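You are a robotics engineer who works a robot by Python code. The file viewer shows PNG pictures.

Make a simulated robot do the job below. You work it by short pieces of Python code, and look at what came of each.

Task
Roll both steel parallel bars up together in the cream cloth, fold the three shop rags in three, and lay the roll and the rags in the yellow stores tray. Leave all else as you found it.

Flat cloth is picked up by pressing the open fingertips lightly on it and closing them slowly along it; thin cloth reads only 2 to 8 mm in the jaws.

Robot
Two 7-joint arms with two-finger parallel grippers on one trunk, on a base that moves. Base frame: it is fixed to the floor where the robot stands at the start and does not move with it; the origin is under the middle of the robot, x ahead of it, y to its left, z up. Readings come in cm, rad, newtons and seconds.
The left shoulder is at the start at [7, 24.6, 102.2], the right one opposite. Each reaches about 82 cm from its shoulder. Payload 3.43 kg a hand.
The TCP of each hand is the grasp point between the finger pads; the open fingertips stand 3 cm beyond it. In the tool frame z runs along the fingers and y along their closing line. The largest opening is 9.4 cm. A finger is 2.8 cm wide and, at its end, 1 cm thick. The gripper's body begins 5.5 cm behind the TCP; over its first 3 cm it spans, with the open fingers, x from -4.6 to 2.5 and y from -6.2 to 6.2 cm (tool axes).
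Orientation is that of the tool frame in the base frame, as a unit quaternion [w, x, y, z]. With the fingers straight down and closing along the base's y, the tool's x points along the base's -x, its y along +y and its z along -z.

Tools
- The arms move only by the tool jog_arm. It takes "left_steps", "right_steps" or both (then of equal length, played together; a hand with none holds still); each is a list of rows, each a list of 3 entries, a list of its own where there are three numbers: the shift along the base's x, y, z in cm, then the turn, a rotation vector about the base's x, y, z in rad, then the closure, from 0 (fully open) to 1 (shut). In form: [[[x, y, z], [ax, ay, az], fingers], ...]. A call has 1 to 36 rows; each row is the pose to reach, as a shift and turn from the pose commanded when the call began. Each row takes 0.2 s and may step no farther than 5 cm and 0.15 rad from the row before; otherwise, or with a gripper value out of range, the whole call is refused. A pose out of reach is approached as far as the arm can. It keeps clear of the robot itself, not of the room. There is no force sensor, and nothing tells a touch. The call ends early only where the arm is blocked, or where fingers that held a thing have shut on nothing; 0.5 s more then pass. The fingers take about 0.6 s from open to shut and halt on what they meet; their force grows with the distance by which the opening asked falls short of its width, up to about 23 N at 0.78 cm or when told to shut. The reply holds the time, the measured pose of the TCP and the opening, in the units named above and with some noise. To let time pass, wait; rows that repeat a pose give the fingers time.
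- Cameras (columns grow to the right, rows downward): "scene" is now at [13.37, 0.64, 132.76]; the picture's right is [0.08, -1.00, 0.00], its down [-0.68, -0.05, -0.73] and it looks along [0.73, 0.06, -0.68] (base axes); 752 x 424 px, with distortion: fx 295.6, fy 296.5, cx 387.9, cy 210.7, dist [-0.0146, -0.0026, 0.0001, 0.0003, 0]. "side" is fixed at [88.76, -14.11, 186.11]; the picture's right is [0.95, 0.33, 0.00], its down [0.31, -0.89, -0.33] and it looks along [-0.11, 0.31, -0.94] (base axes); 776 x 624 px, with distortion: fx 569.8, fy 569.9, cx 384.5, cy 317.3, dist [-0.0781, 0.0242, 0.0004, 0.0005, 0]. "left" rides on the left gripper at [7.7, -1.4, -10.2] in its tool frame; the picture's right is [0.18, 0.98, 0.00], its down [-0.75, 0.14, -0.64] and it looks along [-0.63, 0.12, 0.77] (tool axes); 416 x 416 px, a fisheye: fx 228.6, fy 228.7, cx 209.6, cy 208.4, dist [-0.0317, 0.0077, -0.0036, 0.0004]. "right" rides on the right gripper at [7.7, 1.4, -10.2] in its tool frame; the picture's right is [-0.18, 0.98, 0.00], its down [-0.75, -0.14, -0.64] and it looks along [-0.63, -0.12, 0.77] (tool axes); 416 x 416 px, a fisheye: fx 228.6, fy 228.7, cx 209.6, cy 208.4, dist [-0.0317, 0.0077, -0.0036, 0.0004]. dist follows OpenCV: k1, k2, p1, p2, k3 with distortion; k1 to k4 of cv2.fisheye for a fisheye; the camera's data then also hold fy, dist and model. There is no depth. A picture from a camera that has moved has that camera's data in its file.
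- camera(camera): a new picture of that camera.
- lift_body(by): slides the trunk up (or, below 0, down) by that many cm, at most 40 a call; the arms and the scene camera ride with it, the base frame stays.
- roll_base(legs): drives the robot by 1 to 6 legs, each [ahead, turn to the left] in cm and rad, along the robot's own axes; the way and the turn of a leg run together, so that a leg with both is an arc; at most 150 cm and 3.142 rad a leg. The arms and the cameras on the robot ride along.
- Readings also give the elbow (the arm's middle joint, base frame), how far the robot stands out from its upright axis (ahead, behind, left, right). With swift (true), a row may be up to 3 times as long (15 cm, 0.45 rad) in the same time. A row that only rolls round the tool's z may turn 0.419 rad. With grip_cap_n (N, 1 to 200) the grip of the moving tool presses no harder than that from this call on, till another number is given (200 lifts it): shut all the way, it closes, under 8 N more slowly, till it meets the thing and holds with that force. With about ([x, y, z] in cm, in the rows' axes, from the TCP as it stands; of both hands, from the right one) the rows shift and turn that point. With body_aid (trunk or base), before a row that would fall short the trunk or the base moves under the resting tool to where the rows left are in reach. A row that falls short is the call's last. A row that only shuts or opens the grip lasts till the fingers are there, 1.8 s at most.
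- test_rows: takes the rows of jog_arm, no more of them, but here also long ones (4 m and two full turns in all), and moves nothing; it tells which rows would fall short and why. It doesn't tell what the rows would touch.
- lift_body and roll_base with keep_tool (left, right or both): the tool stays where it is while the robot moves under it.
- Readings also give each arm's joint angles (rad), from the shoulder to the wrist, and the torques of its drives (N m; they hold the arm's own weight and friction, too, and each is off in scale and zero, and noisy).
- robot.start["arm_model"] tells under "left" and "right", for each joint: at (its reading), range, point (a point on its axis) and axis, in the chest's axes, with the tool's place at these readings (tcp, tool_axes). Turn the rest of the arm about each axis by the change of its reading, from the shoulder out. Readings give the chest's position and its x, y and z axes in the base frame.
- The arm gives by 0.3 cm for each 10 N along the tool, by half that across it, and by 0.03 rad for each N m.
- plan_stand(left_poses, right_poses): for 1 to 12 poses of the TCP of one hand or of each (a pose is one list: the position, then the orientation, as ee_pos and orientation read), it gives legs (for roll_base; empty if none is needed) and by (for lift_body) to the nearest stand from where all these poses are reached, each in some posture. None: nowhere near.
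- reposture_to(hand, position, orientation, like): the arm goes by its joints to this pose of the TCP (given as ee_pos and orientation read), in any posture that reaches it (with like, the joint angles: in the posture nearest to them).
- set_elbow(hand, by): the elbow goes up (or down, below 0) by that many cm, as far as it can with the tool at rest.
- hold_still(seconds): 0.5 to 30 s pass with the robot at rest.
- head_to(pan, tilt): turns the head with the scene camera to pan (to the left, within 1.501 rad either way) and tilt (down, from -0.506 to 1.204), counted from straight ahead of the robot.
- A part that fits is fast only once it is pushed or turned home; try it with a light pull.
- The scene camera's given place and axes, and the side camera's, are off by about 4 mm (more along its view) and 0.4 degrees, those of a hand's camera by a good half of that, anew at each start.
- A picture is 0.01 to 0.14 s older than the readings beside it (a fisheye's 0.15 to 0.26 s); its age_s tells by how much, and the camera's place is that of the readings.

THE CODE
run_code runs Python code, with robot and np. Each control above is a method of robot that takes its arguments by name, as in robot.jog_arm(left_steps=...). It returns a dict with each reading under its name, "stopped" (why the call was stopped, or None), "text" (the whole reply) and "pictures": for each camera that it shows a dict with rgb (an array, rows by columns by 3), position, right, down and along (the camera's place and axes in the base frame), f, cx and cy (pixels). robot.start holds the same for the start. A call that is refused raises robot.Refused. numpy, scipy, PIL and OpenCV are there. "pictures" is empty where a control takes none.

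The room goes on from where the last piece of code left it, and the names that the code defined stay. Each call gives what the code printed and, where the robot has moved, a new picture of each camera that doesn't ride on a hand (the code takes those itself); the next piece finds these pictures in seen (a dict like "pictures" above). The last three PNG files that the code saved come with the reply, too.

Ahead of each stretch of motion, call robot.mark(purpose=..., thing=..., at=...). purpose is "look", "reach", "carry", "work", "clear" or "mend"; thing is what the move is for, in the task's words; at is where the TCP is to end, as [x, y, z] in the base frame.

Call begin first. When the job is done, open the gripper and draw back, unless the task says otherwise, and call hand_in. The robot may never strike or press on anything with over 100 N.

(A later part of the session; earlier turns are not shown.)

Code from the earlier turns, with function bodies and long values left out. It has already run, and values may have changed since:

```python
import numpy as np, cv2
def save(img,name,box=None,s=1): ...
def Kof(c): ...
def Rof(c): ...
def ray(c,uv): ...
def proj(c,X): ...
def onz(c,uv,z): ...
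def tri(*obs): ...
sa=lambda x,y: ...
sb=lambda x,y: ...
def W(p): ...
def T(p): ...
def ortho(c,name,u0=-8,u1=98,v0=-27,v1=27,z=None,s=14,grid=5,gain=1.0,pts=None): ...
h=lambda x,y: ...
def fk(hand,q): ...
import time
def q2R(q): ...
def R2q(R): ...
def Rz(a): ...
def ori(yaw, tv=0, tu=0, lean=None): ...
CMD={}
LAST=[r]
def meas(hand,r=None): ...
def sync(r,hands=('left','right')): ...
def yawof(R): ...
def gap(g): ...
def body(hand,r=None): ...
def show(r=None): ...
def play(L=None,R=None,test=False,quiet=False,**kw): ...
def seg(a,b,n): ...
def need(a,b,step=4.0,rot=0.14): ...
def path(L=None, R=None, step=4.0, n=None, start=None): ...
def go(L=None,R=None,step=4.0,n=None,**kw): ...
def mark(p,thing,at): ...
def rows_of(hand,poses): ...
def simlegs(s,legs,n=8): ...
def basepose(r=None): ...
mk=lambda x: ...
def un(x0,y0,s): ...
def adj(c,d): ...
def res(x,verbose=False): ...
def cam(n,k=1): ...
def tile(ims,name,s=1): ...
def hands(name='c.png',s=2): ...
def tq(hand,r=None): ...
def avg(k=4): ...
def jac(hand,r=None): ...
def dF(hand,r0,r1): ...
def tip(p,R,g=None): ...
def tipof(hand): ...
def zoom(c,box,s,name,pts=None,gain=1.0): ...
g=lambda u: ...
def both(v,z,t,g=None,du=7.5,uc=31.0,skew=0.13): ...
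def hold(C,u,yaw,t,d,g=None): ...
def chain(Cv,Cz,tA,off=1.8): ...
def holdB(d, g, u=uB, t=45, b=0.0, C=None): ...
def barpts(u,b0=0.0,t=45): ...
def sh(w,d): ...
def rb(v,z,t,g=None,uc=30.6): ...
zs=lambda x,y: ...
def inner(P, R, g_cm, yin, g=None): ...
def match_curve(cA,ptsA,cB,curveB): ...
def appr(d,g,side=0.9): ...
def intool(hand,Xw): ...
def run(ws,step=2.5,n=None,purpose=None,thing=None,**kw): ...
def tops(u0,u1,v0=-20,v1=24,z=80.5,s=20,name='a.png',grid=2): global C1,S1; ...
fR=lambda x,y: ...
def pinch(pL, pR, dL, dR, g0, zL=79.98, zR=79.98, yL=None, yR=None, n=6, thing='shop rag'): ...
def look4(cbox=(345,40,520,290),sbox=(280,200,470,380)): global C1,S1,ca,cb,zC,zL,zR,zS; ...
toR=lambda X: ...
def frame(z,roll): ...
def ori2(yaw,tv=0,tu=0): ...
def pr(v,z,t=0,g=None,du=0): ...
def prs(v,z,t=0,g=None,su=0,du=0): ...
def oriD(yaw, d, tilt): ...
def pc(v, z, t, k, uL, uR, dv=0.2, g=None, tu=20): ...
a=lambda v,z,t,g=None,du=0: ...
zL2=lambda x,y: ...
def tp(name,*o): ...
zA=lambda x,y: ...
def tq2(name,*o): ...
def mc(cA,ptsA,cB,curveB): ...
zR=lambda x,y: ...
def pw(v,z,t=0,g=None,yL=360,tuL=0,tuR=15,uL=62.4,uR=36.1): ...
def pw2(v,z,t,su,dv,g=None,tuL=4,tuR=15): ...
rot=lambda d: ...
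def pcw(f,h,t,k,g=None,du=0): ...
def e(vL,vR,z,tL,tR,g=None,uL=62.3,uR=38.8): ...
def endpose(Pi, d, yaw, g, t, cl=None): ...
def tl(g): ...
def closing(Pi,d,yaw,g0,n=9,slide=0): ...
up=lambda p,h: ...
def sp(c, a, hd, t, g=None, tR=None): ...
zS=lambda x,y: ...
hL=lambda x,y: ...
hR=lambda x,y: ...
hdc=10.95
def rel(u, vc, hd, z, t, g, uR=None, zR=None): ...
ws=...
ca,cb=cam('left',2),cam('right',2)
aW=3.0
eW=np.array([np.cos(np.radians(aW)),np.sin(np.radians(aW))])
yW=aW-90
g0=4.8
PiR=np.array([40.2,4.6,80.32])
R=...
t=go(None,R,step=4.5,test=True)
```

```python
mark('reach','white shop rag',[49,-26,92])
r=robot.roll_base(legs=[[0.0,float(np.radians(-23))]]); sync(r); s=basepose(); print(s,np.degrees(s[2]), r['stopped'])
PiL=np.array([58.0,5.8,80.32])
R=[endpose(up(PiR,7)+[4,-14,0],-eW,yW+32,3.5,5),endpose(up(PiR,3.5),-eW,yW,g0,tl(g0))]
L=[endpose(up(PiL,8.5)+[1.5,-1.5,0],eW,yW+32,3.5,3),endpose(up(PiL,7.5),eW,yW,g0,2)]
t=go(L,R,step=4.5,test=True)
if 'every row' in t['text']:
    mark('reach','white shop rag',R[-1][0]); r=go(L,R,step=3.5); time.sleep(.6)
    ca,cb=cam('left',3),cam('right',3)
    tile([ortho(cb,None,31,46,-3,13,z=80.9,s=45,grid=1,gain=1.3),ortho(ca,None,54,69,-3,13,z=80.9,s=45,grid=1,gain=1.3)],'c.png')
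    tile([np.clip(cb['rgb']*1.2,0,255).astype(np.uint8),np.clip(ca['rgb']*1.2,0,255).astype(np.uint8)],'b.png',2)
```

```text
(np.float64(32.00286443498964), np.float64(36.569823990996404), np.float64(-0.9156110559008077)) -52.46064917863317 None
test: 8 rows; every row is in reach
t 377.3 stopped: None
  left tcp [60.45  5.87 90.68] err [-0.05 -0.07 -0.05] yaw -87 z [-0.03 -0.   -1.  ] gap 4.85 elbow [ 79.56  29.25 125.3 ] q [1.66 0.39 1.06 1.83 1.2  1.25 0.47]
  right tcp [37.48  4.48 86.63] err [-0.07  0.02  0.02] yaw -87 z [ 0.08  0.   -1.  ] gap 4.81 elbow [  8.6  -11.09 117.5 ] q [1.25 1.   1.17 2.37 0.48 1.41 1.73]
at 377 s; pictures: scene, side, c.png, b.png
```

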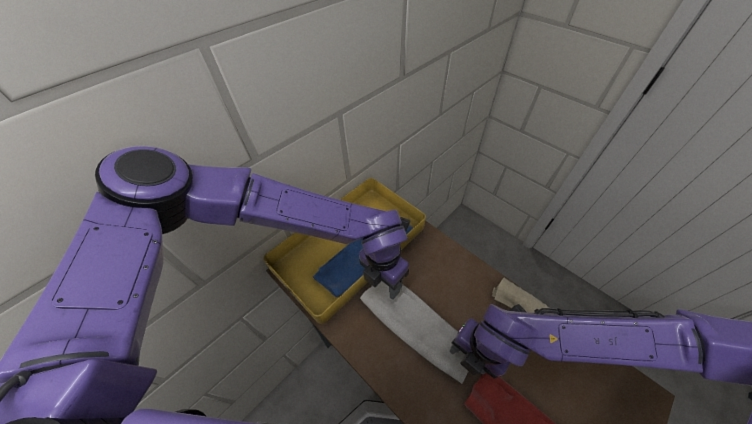

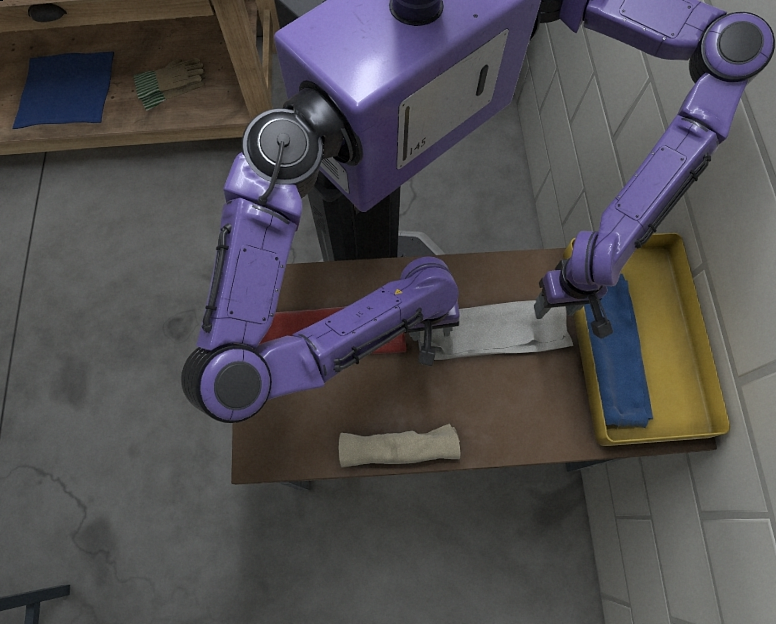

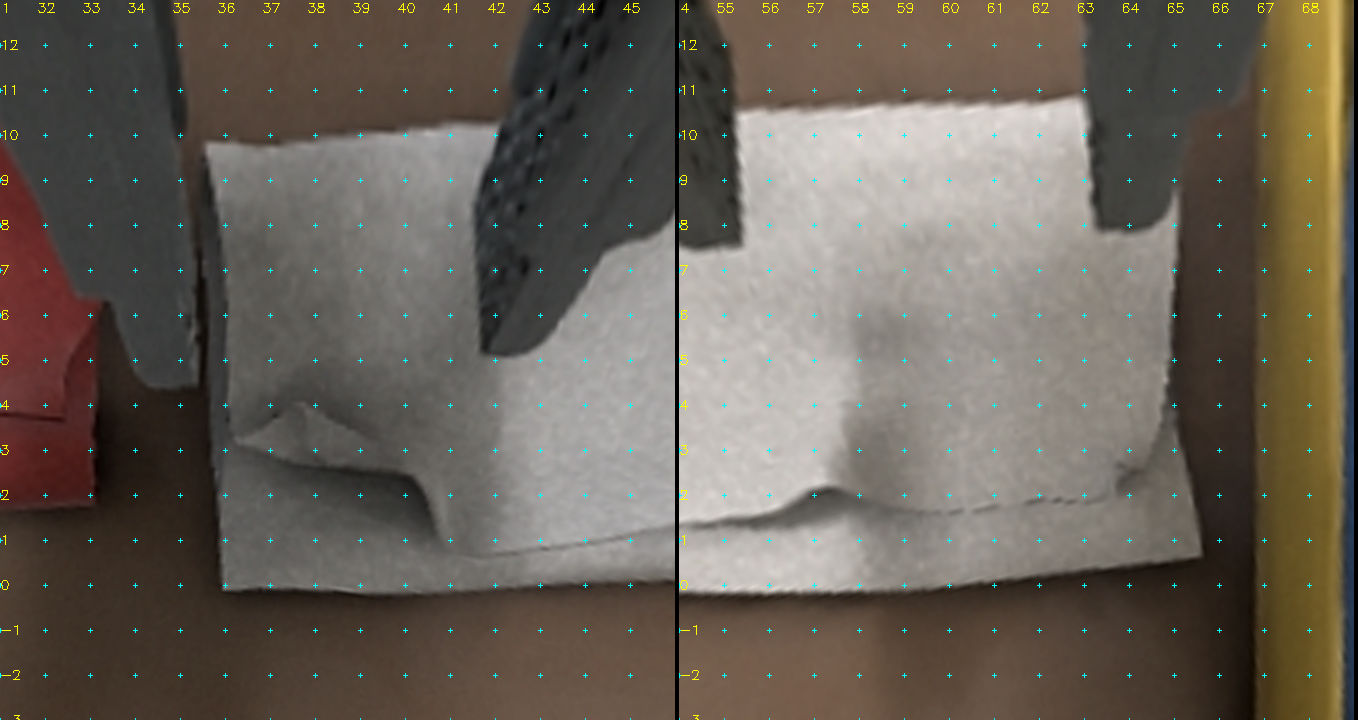

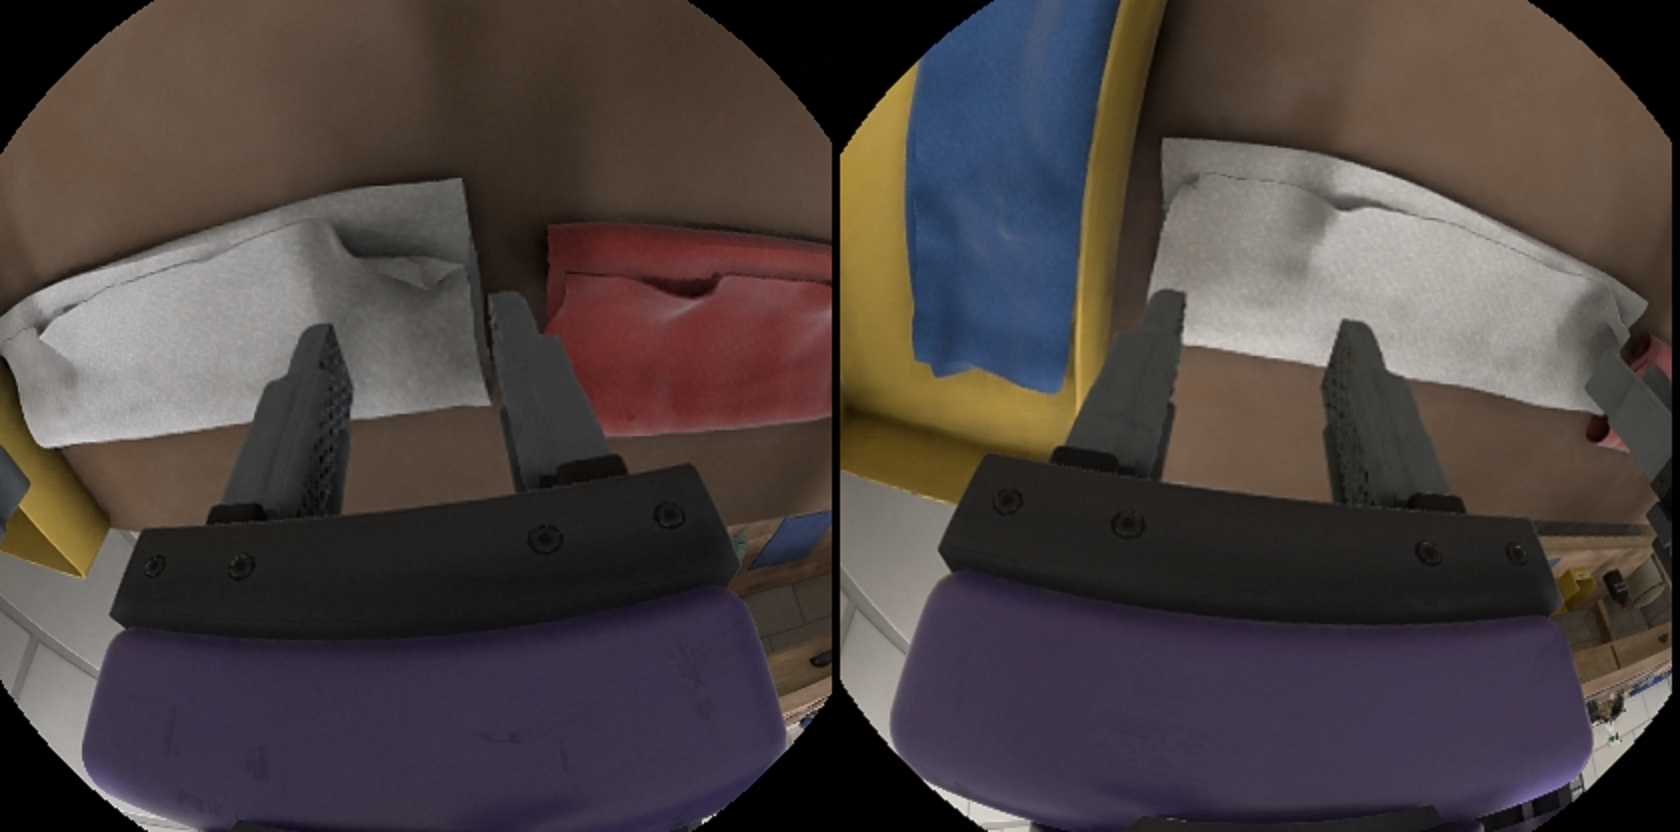

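```python
g0=5.4; PiR=np.array([40.6,5.0,80.32]); PiL=np.array([57.0,5.7,80.32])
mark('reach','white shop rag',endpose(PiR,-eW,yW,g0,5)[0]); go(None,[endpose(up(PiR,1.2),-eW,yW,g0,tl(g0))],step=2,quiet=True)
cr=closing(PiR,-eW,yW,g0)
_,Rr=path(None,[endpose(PiR,-eW,yW,g0,tl(g0))],n=[2])
mark('work','white shop rag',cr[-1][0]); r=play(None,Rr+cr)
if r['right_finger_gap']>0.4:
    w=cr[-1]; R=[(w[0]+[-.5,0,.7],w[1],1),(w[0]+[-3.0,-.1,.8],w[1],1)]
    L=[endpose(up(PiL,5.5),eW,yW,g0,3),endpose(up(PiL,3.3),eW,yW,g0,tl(g0))]
    r=go(L,R,step=1.5); time.sleep(.5)
ca,cb=cam('left',3),cam('right',3)
tile([zoom(cb,(90,50,330,260),3.4,None,gain=1.3),ortho(ca,None,54,69,-3,13,z=80.9,s=45,grid=1,gain=1.3)],'c.png')
```

```text
t 381.2 stopped: None
  left tcp [60.37  5.92 90.73] err [-0.13 -0.01 -0.  ] yaw -87 z [-0.03 -0.   -1.  ] gap 4.85 elbow [ 79.56  29.25 125.3 ] q [1.66 0.39 1.06 1.83 1.2  1.25 0.47]
  right tcp [39.34  4.96 83.27] err [-0.1   0.02  0.16] yaw -87 z [ 0.28  0.02 -0.96] gap 0.85 elbow [  7.46 -10.18 115.5 ] q [1.11 1.02 1.17 2.31 0.34 1.13 1.86]
t 382.5 stopped: None
  left tcp [59.83  5.82 86.43] err [-0.08 -0.03  0.02] yaw -87 z [-0.07 -0.01 -1.  ] gap 5.44 elbow [ 79.15  28.77 122.3 ] q [1.55 0.37 1.04 1.75 1.19 1.17 0.46]
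  right tcp [36.43  4.87 83.91] err [-0.01  0.03  0.  ] yaw -87 z [ 0.28  0.01 -0.96] gap 0.85 elbow [  4.3   -9.18 116.8 ] q [1.11 1.14 1.13 2.39 0.3  1.1  1.84]
at 382 s; pictures: scene, side, c.png
```

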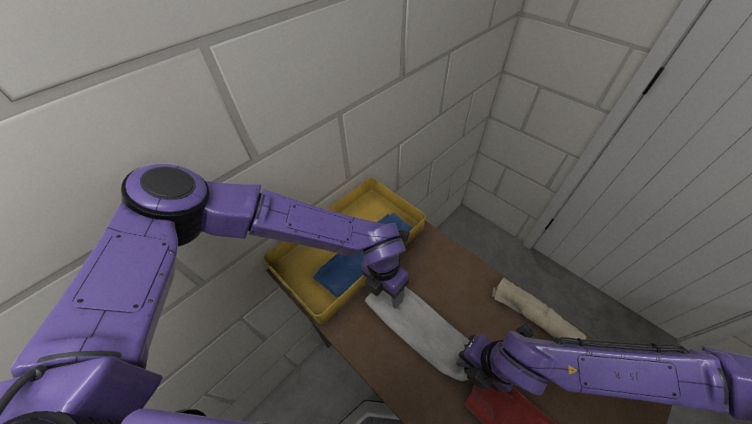

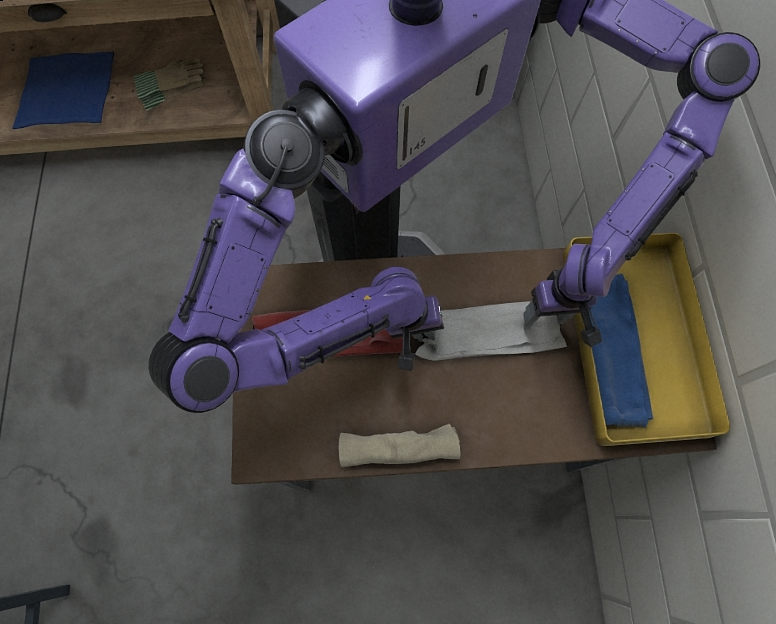

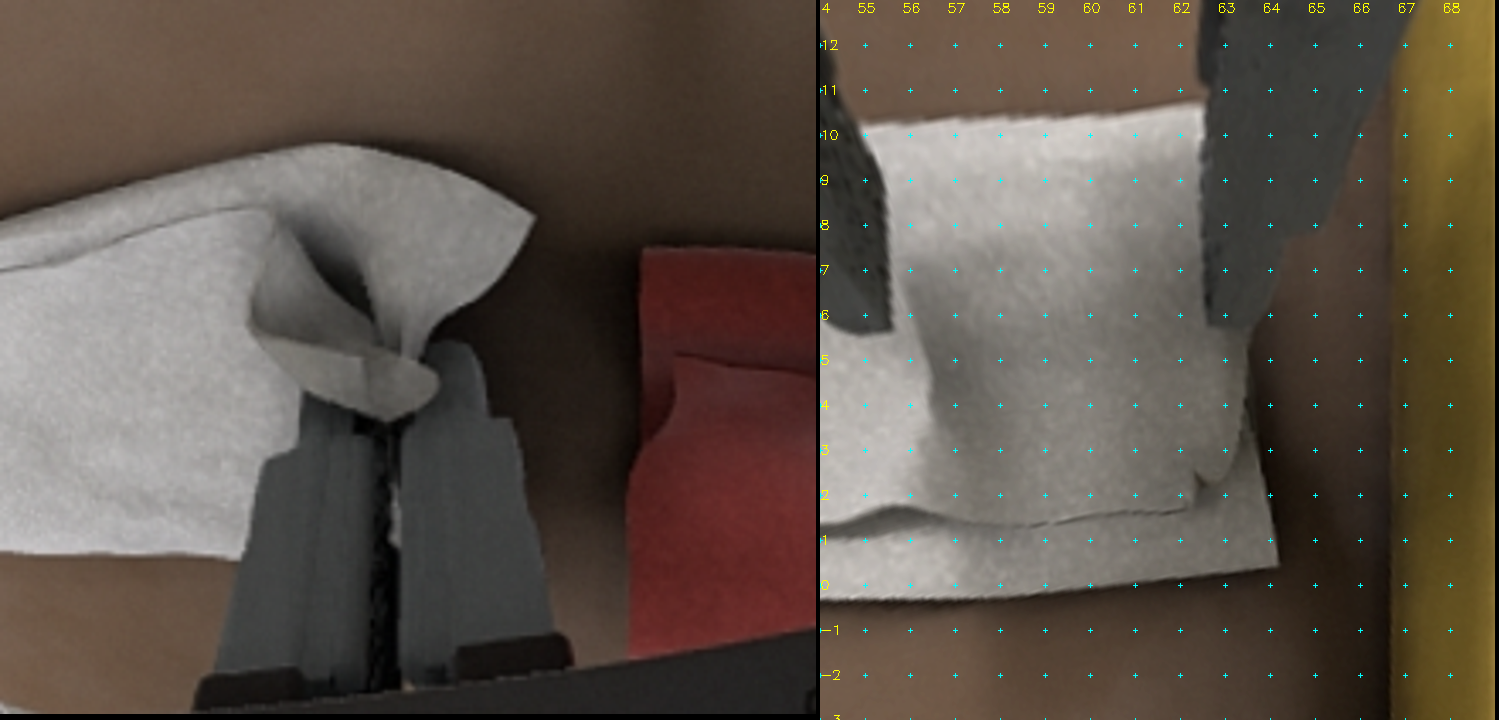

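```python
w=CMD['right']; PiL=np.array([57.65,5.5,80.32])
R=[(w[0]+[-1.0,-.2,.4],w[1],1)]; L=[endpose(up(PiL,2.2),eW,yW,g0,tl(g0))]
t=go(L,R,test=True)
if 'every row' in t['text']:
    cl=closing(PiL,eW,yW,g0); mark('work','white shop rag',cl[-1][0])
    go(L,R,n=[2],quiet=True)
    Ll,_=path([endpose(PiL,eW,yW,g0,tl(g0))],None,n=[3]); r=play(Ll+cl,None); time.sleep(.5)
ca,cb=cam('left',3),cam('right',3)
tile([zoom(ca,(90,50,330,260),3.4,None,gain=1.3),zoom(cb,(90,50,330,260),3.4,None,gain=1.3)],'c.png')
tl_=CMD['left'][0]+3*CMD['left'][1][:,2]; tr_=CMD['right'][0]+3*CMD['right'][1][:,2]; print(tl_,tr_)
c0=(tl_+tr_)/2; hd=np.linalg.norm(tl_-tr_)/2; a0=np.degrees(np.arctan2(*(tl_-tr_)[1::-1])); print(c0,hd,a0)
```

```text
test: 1 rows; every row is in reach
t 386.4 stopped: None
  left tcp [59.06  5.6  83.32] err [0.25 0.04 0.21] yaw -87 z [-0.27 -0.01 -0.96] gap 1.0 elbow [ 79.62  30.42 118.4 ] q [1.4  0.42 1.11 1.65 1.34 1.05 0.28]
  right tcp [35.44  4.7  84.3 ] err [ 0.    0.06 -0.01] yaw -87 z [ 0.27  0.01 -0.96] gap 0.81 elbow [  3.06  -8.78 117.4 ] q [1.12 1.19 1.12 2.41 0.31 1.09 1.82]
[57.99  5.52 80.22] [36.26  4.68 81.42]
[47.12  5.1  80.82] 10.88555437811607 2.201955372863544
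at 386 s; pictures: scene, side, c.png
```

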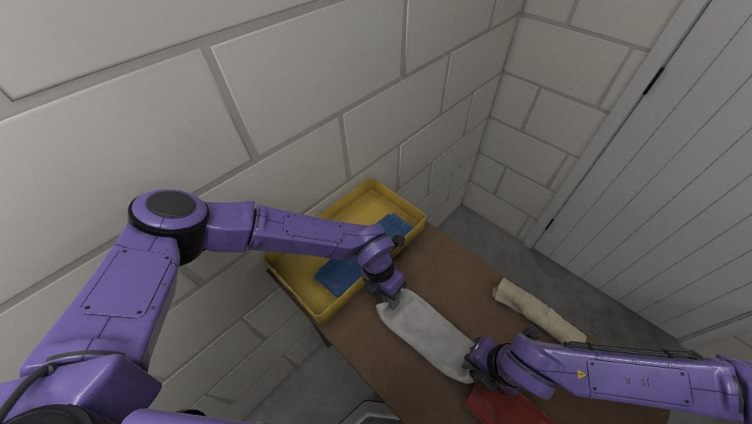

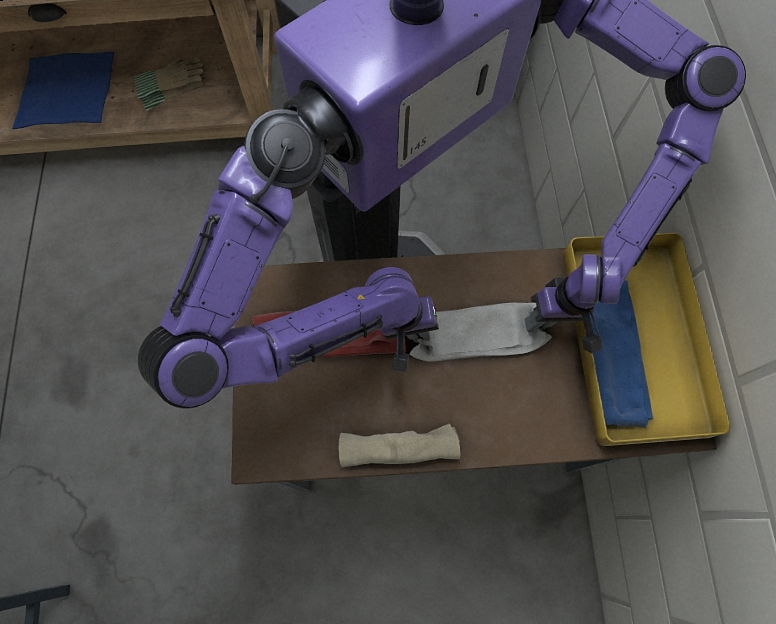

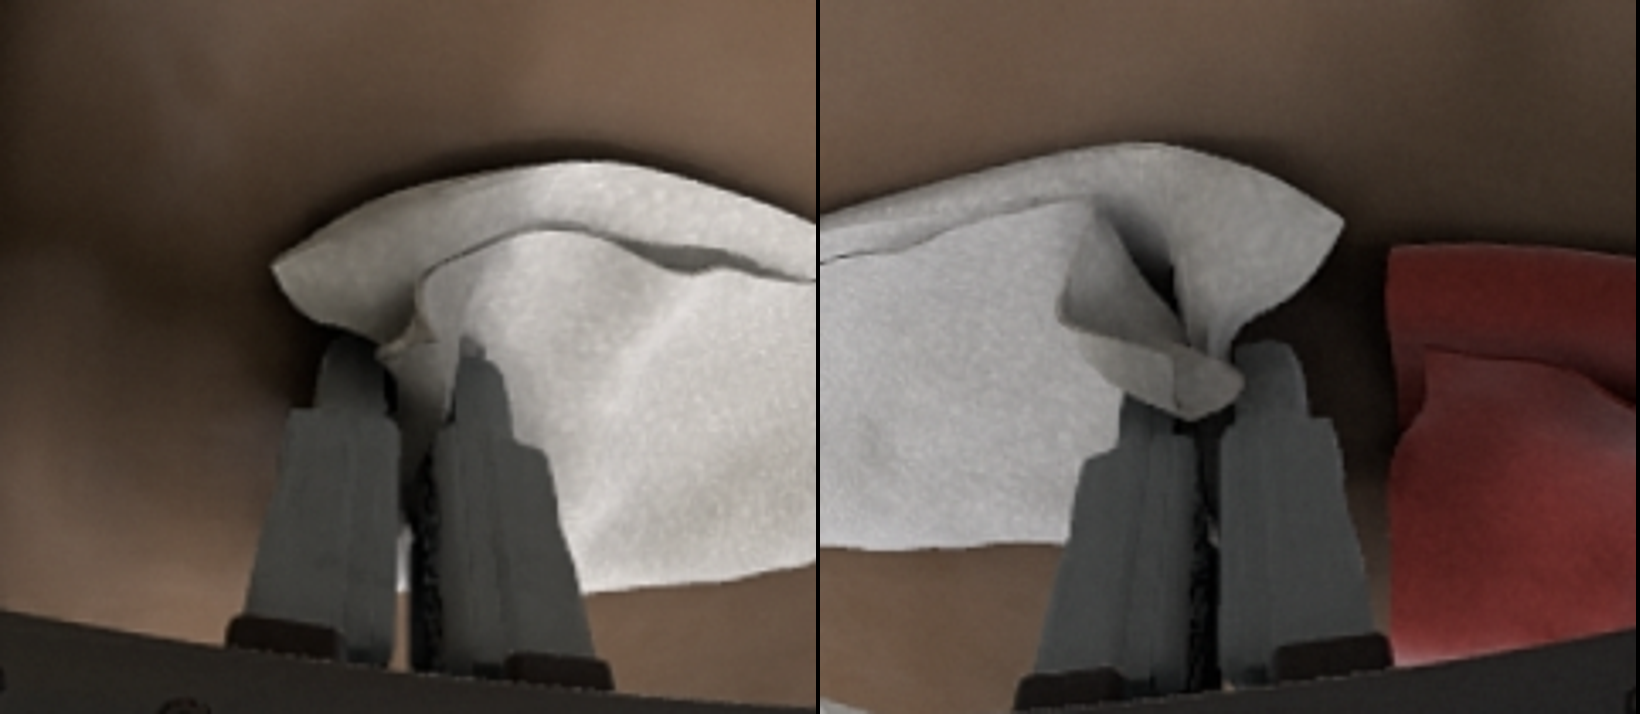

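```python
ws=[sp(c0+[.4,-1.8,2.6],a0+3,hd-.1,17),sp(c0+[1.8,-6,7.5],a0+14,hd-.15,19),sp([51,-7,93],32,hd-.15,20)]
r=run(ws,step=2.5,purpose='carry',thing='white shop rag'); time.sleep(.4)
def sweep(legs):
    s=basepose(); sim=simlegs(s,legs); ca=cam('left'); cb=cam('right')
    pts={'Lelb':T(LAST[0]['left_elbow'])[:2],'Lcam':T(ca['position'])[:2],'Rcam':T(cb['position'])[:2],'Lwrist':body('left')[6][:2],'Relb':T(LAST[0]['right_elbow'])[:2],'Ltip':(CMD['left'][0]+3*CMD['left'][1][:,2])[:2],'Rtip':(CMD['right'][0]+3*CMD['right'][1][:,2])[:2]}
    for k,p in pts.items():
        o=[np.array(q[:2])+Rz(q[2]-s[2])[:2,:2]@(p-np.array(s[:2])) for q in sim]; print(k,'max u',np.max([x[0] for x in o]).round(1),'end',o[-1])
sweep([[0,np.radians(23)]])
ca,cb=cam('left',2),cam('right',2)
tile([np.clip(ca['rgb']*1.2,0,255).astype(np.uint8),np.clip(cb['rgb']*1.2,0,255).astype(np.uint8)],'b.png',2)
```

```text
test: 6 rows; every row is in reach
t 390.1 stopped: None
  left tcp [61.05 -0.74 95.71] err [ 0.07  0.03 -0.11] yaw -58 z [-0.29 -0.18 -0.94] gap 1.0 elbow [ 80.93  31.49 123.3 ] q [1.57 0.49 1.28 1.7  1.4  1.14 0.73]
  right tcp [ 40.98 -13.22  95.83] err [-0.04  0.01  0.01] yaw -58 z [ 0.29  0.18 -0.94] gap 0.81 elbow [  3.73 -10.03 122.7 ] q [1.51 1.21 1.33 1.99 1.33 1.23 0.46]
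Lelb max u 81.2 end [79.01 51.03]
Lcam max u 82.4 end [82.36 13.17]
Rcam max u 63.1 end [ 63.06 -13.89]
Lwrist max u 75.9 end [75.9  17.38]
Relb max u 24.2 end [ 24.17 -17.36]
Ltip max u 72.7 end [72.66 12.69]
Rtip max u 60.3 end [60.34 -4.9 ]
at 390 s; pictures: scene, side, b.png
```

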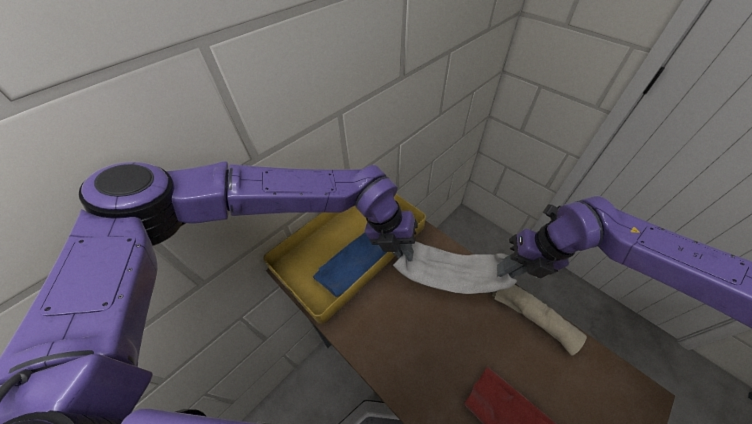

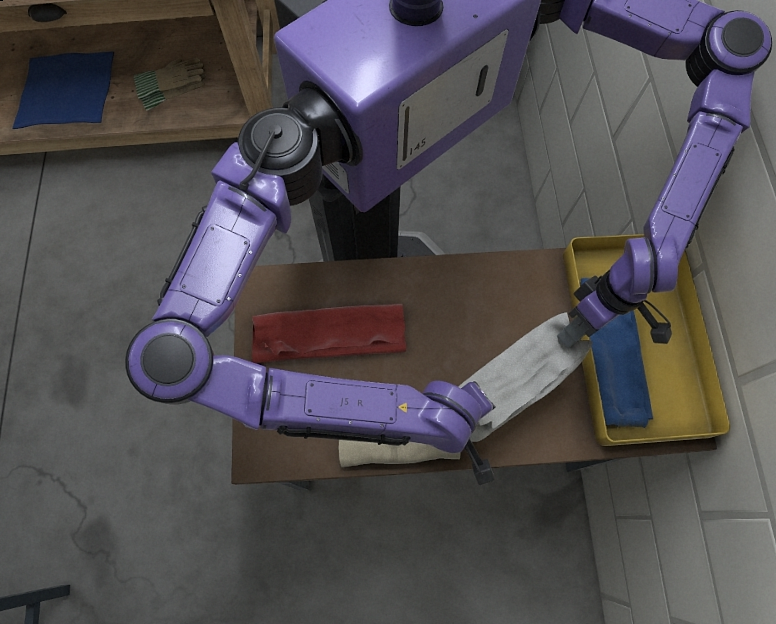

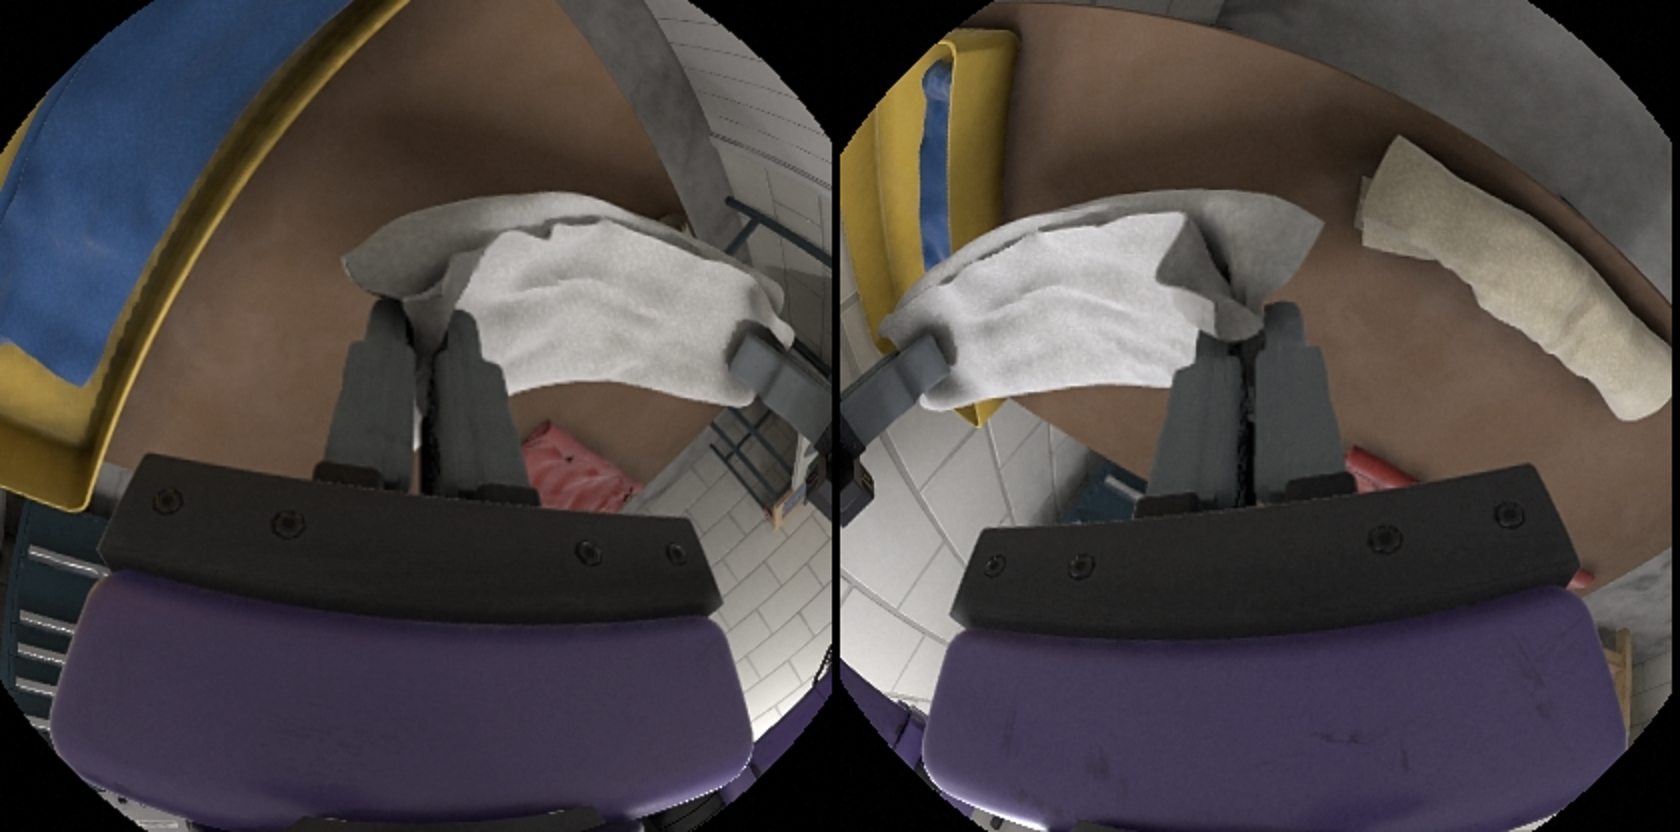

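```python
mark('carry','white shop rag',[60,-5,96])
r=robot.roll_base(legs=[[0.0,float(np.radians(23))]]); sync(r); s=basepose(); print(s,np.degrees(s[2]), r['stopped'])
hdc=hd-.15
ws=[sp([70.5,1.8,93],73,hdc,20),sp([73.6,0.3,91.5],89,hdc,20),sp([73.6,0.3,86],89.5,hdc+.05,19),sp([73.6,0.3,82.1],89.5,hdc+.2,18)]
r=run(ws,step=2.5,purpose='carry',thing='white shop rag')
if r is not None and not r['stopped']:
    hi=hdc+.2-.45
    ws=[rel(73.7,0.3,hi,82.1,6,4.4,uR=73.5)]
    r=run(ws,n=[5],purpose='clear',thing='white shop rag')
time.sleep(.6)
ca,cb=cam('left',2),cam('right',2)
tile([np.clip(ca['rgb']*1.2,0,255).astype(np.uint8),np.clip(cb['rgb']*1.2,0,255).astype(np.uint8)],'b.png',2)
tops(60,94,-22,24,z=81.5,s=19)
```

```text
(np.float64(32.00135667340949), np.float64(36.59213377931941), np.float64(-0.517458736096542)) -29.648201650505726 None
test: 8 rows; every row is in reach
t 395.1 stopped: None
  left tcp [73.64 12.16 84.98] err [-0.06  0.    0.03] yaw -1 z [-0.   -0.31 -0.95] gap 0.44 elbow [ 77.81  47.87 117.9 ] q [1.38 0.37 1.19 1.58 1.03 0.96 1.59]
  right tcp [ 73.42 -11.56  84.99] err [-0.08  0.    0.04] yaw -0 z [ 0.01  0.31 -0.95] gap 0.44 elbow [ 43.42 -10.26 116.7 ] q [ 1.32  0.46  1.31  0.83  1.59  1.42 -0.67]
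test: 2 rows; every row is in reach
t 396.9 stopped: None
  left tcp [73.63 13.24 84.88] err [-0.07 -0.05  0.03] yaw 0 z [-0.   -0.11 -0.99] gap 4.44 elbow [ 77.21  44.87 119.2 ] q [1.44 0.27 1.14 1.49 1.13 1.17 1.49]
  right tcp [ 73.45 -12.7   84.87] err [-0.05 -0.01  0.02] yaw 0 z [ 0.    0.1  -0.99] gap 4.44 elbow [ 43.31 -10.76 118.2 ] q [ 1.38  0.48  1.22  0.96  1.43  1.32 -0.45]
at 397 s; pictures: scene, side, b.png, a.png
```

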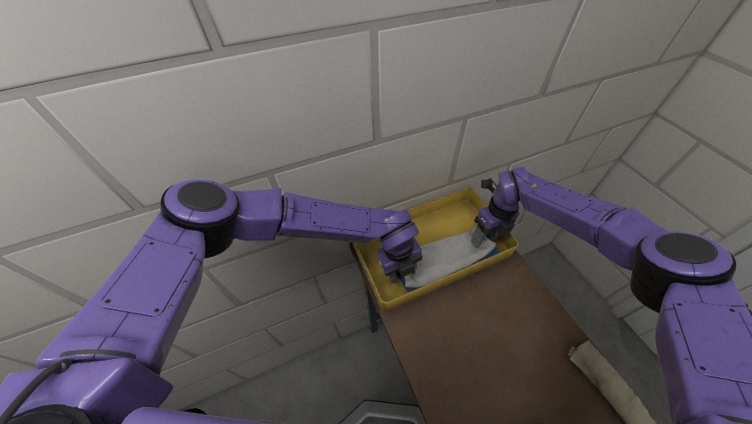

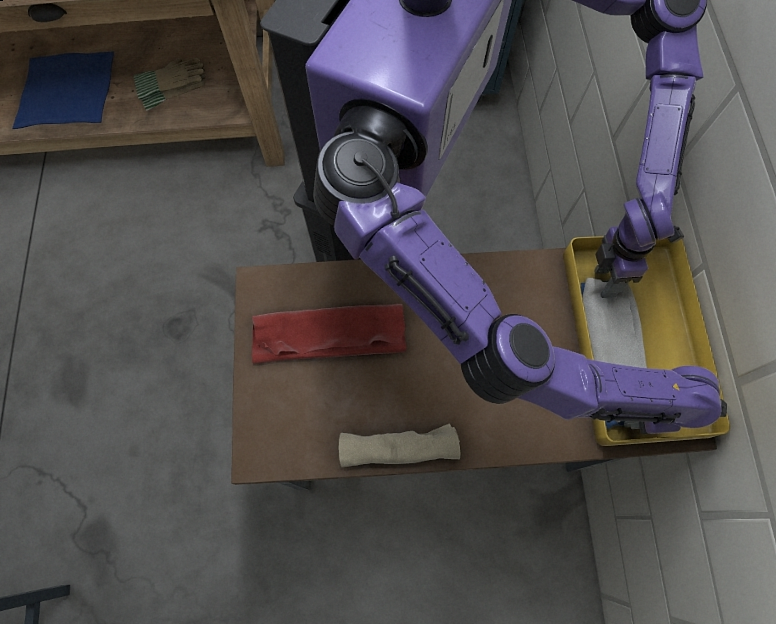

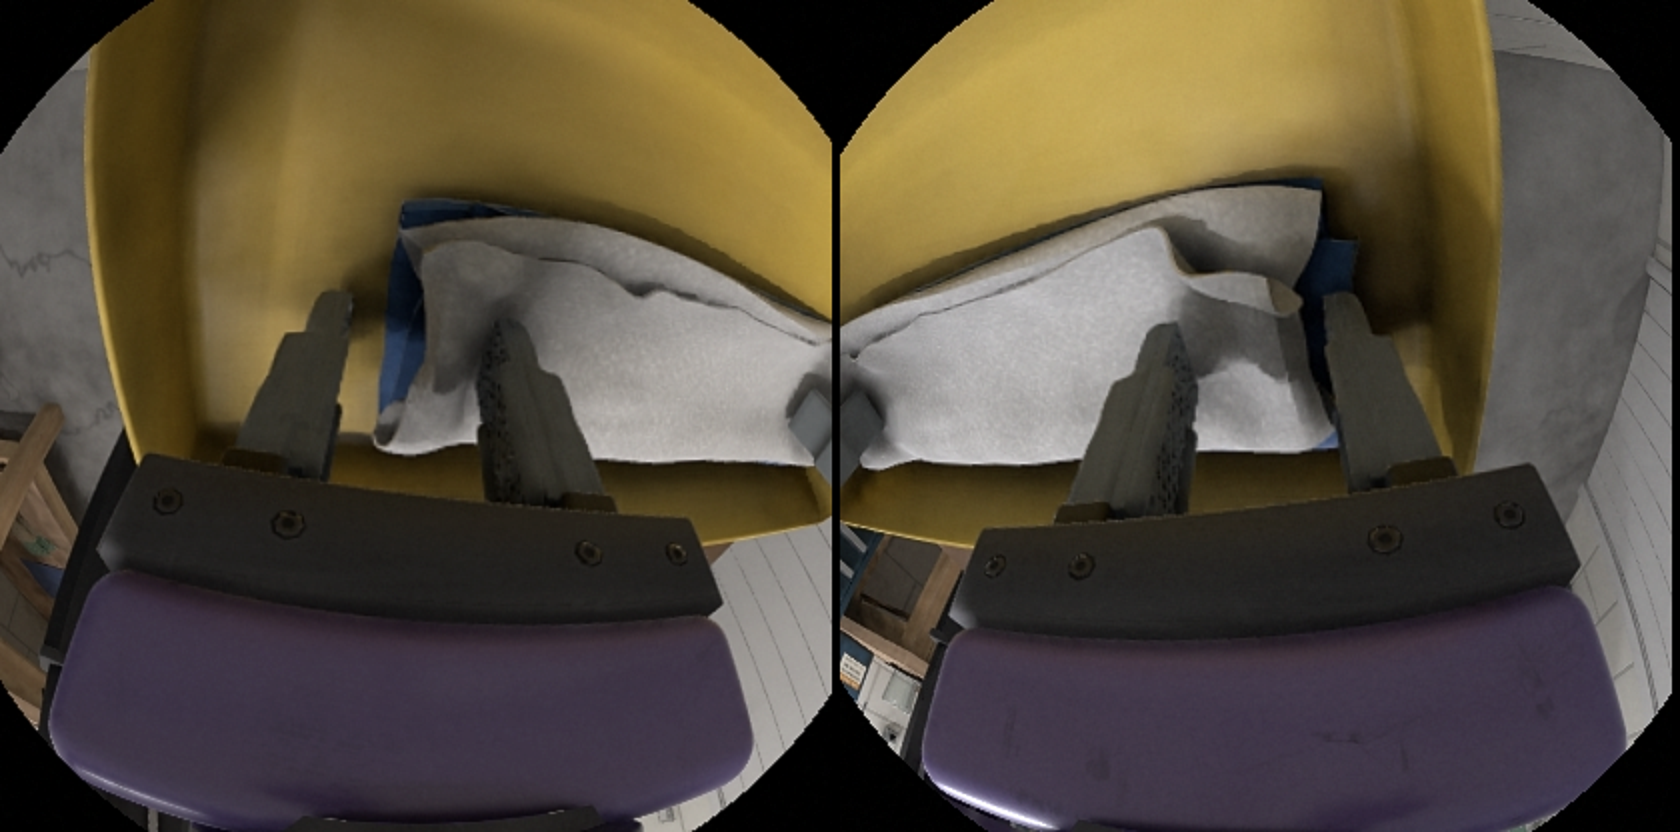

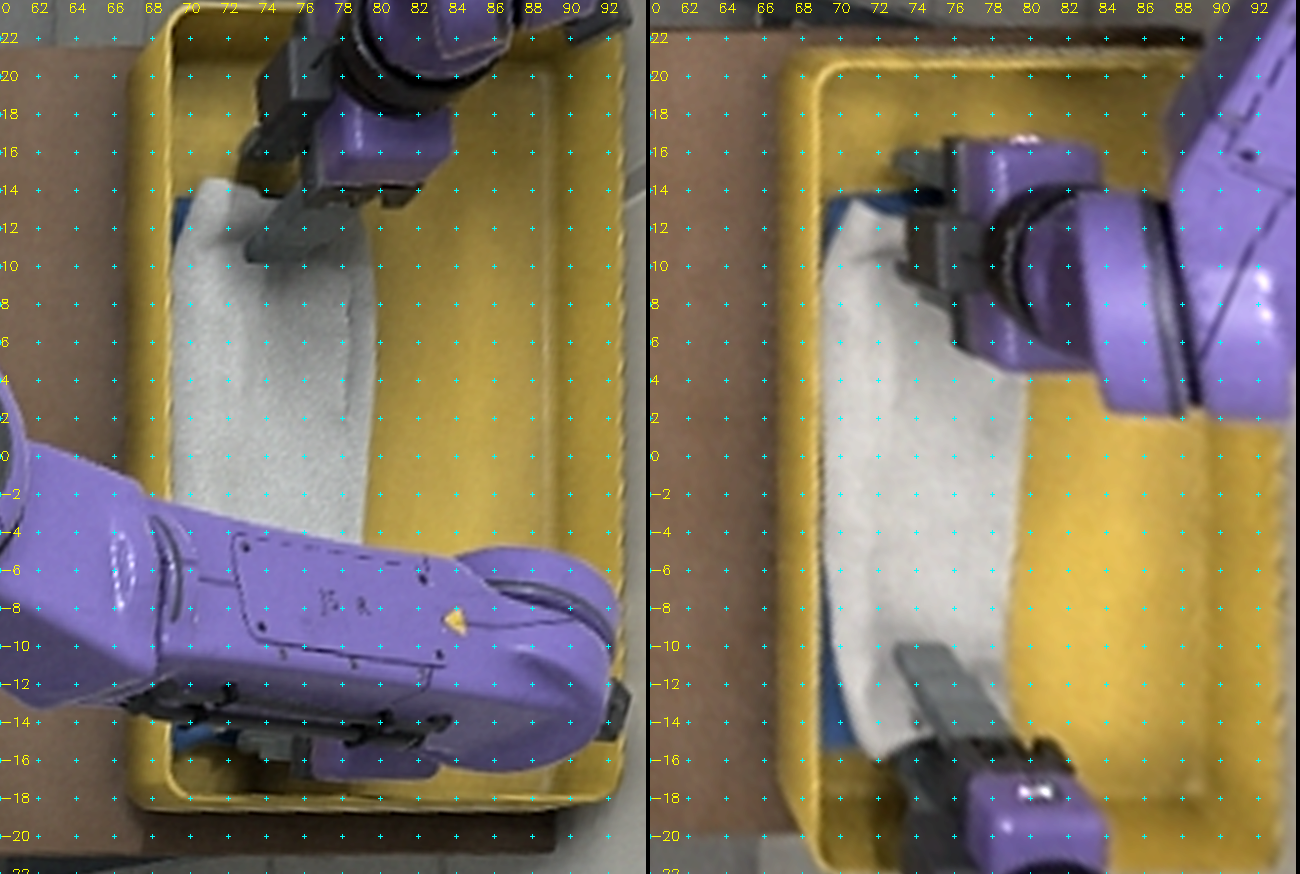

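```python
def rel2(vL,vR,z,t,g,uL=73.7,uR=73.5): return endpose([uL,vL,z],np.array([0,1.]),0,g,t),endpose([uR,vR,z],np.array([0,-1.]),0,g,t)
ws=[rel2(11.7,-10.8,81.8,6,3.8),rel2(15.2,-13.4,81.75,5,1.7),rel2(15.6,-13.5,84,4,1.7),rel2(14.5,-12.5,89.5,4,2.5,72.5,72.5)]
r=run(ws,step=2.0,n=[2,5,2,2],purpose='clear',thing='white shop rag'); time.sleep(.8)
ca,cb=cam('left',2),cam('right',2)
tile([np.clip(ca['rgb']*1.2,0,255).astype(np.uint8),np.clip(cb['rgb']*1.2,0,255).astype(np.uint8)],'b.png',2)
tops(60,94,-22,24,z=81.5,s=19)
```

```text
test: 5 rows; every row is in reach
t 399.8 stopped: None
  left tcp [72.45 15.97 92.42] err [-0.05  0.01  0.01] yaw -0 z [-0.   -0.07 -1.  ] gap 2.48 elbow [ 78.53  47.78 124.2 ] q [1.61 0.38 1.16 1.73 1.16 1.31 1.51]
  right tcp [ 72.43 -13.95  92.41] err [-0.07  0.    0.  ] yaw -0 z [-0.    0.07 -1.  ] gap 2.55 elbow [ 40.92 -13.12 122.9 ] q [ 1.56  0.6   1.18  1.17  1.39  1.43 -0.41]
at 400 s; pictures: scene, side, b.png, a.png
```

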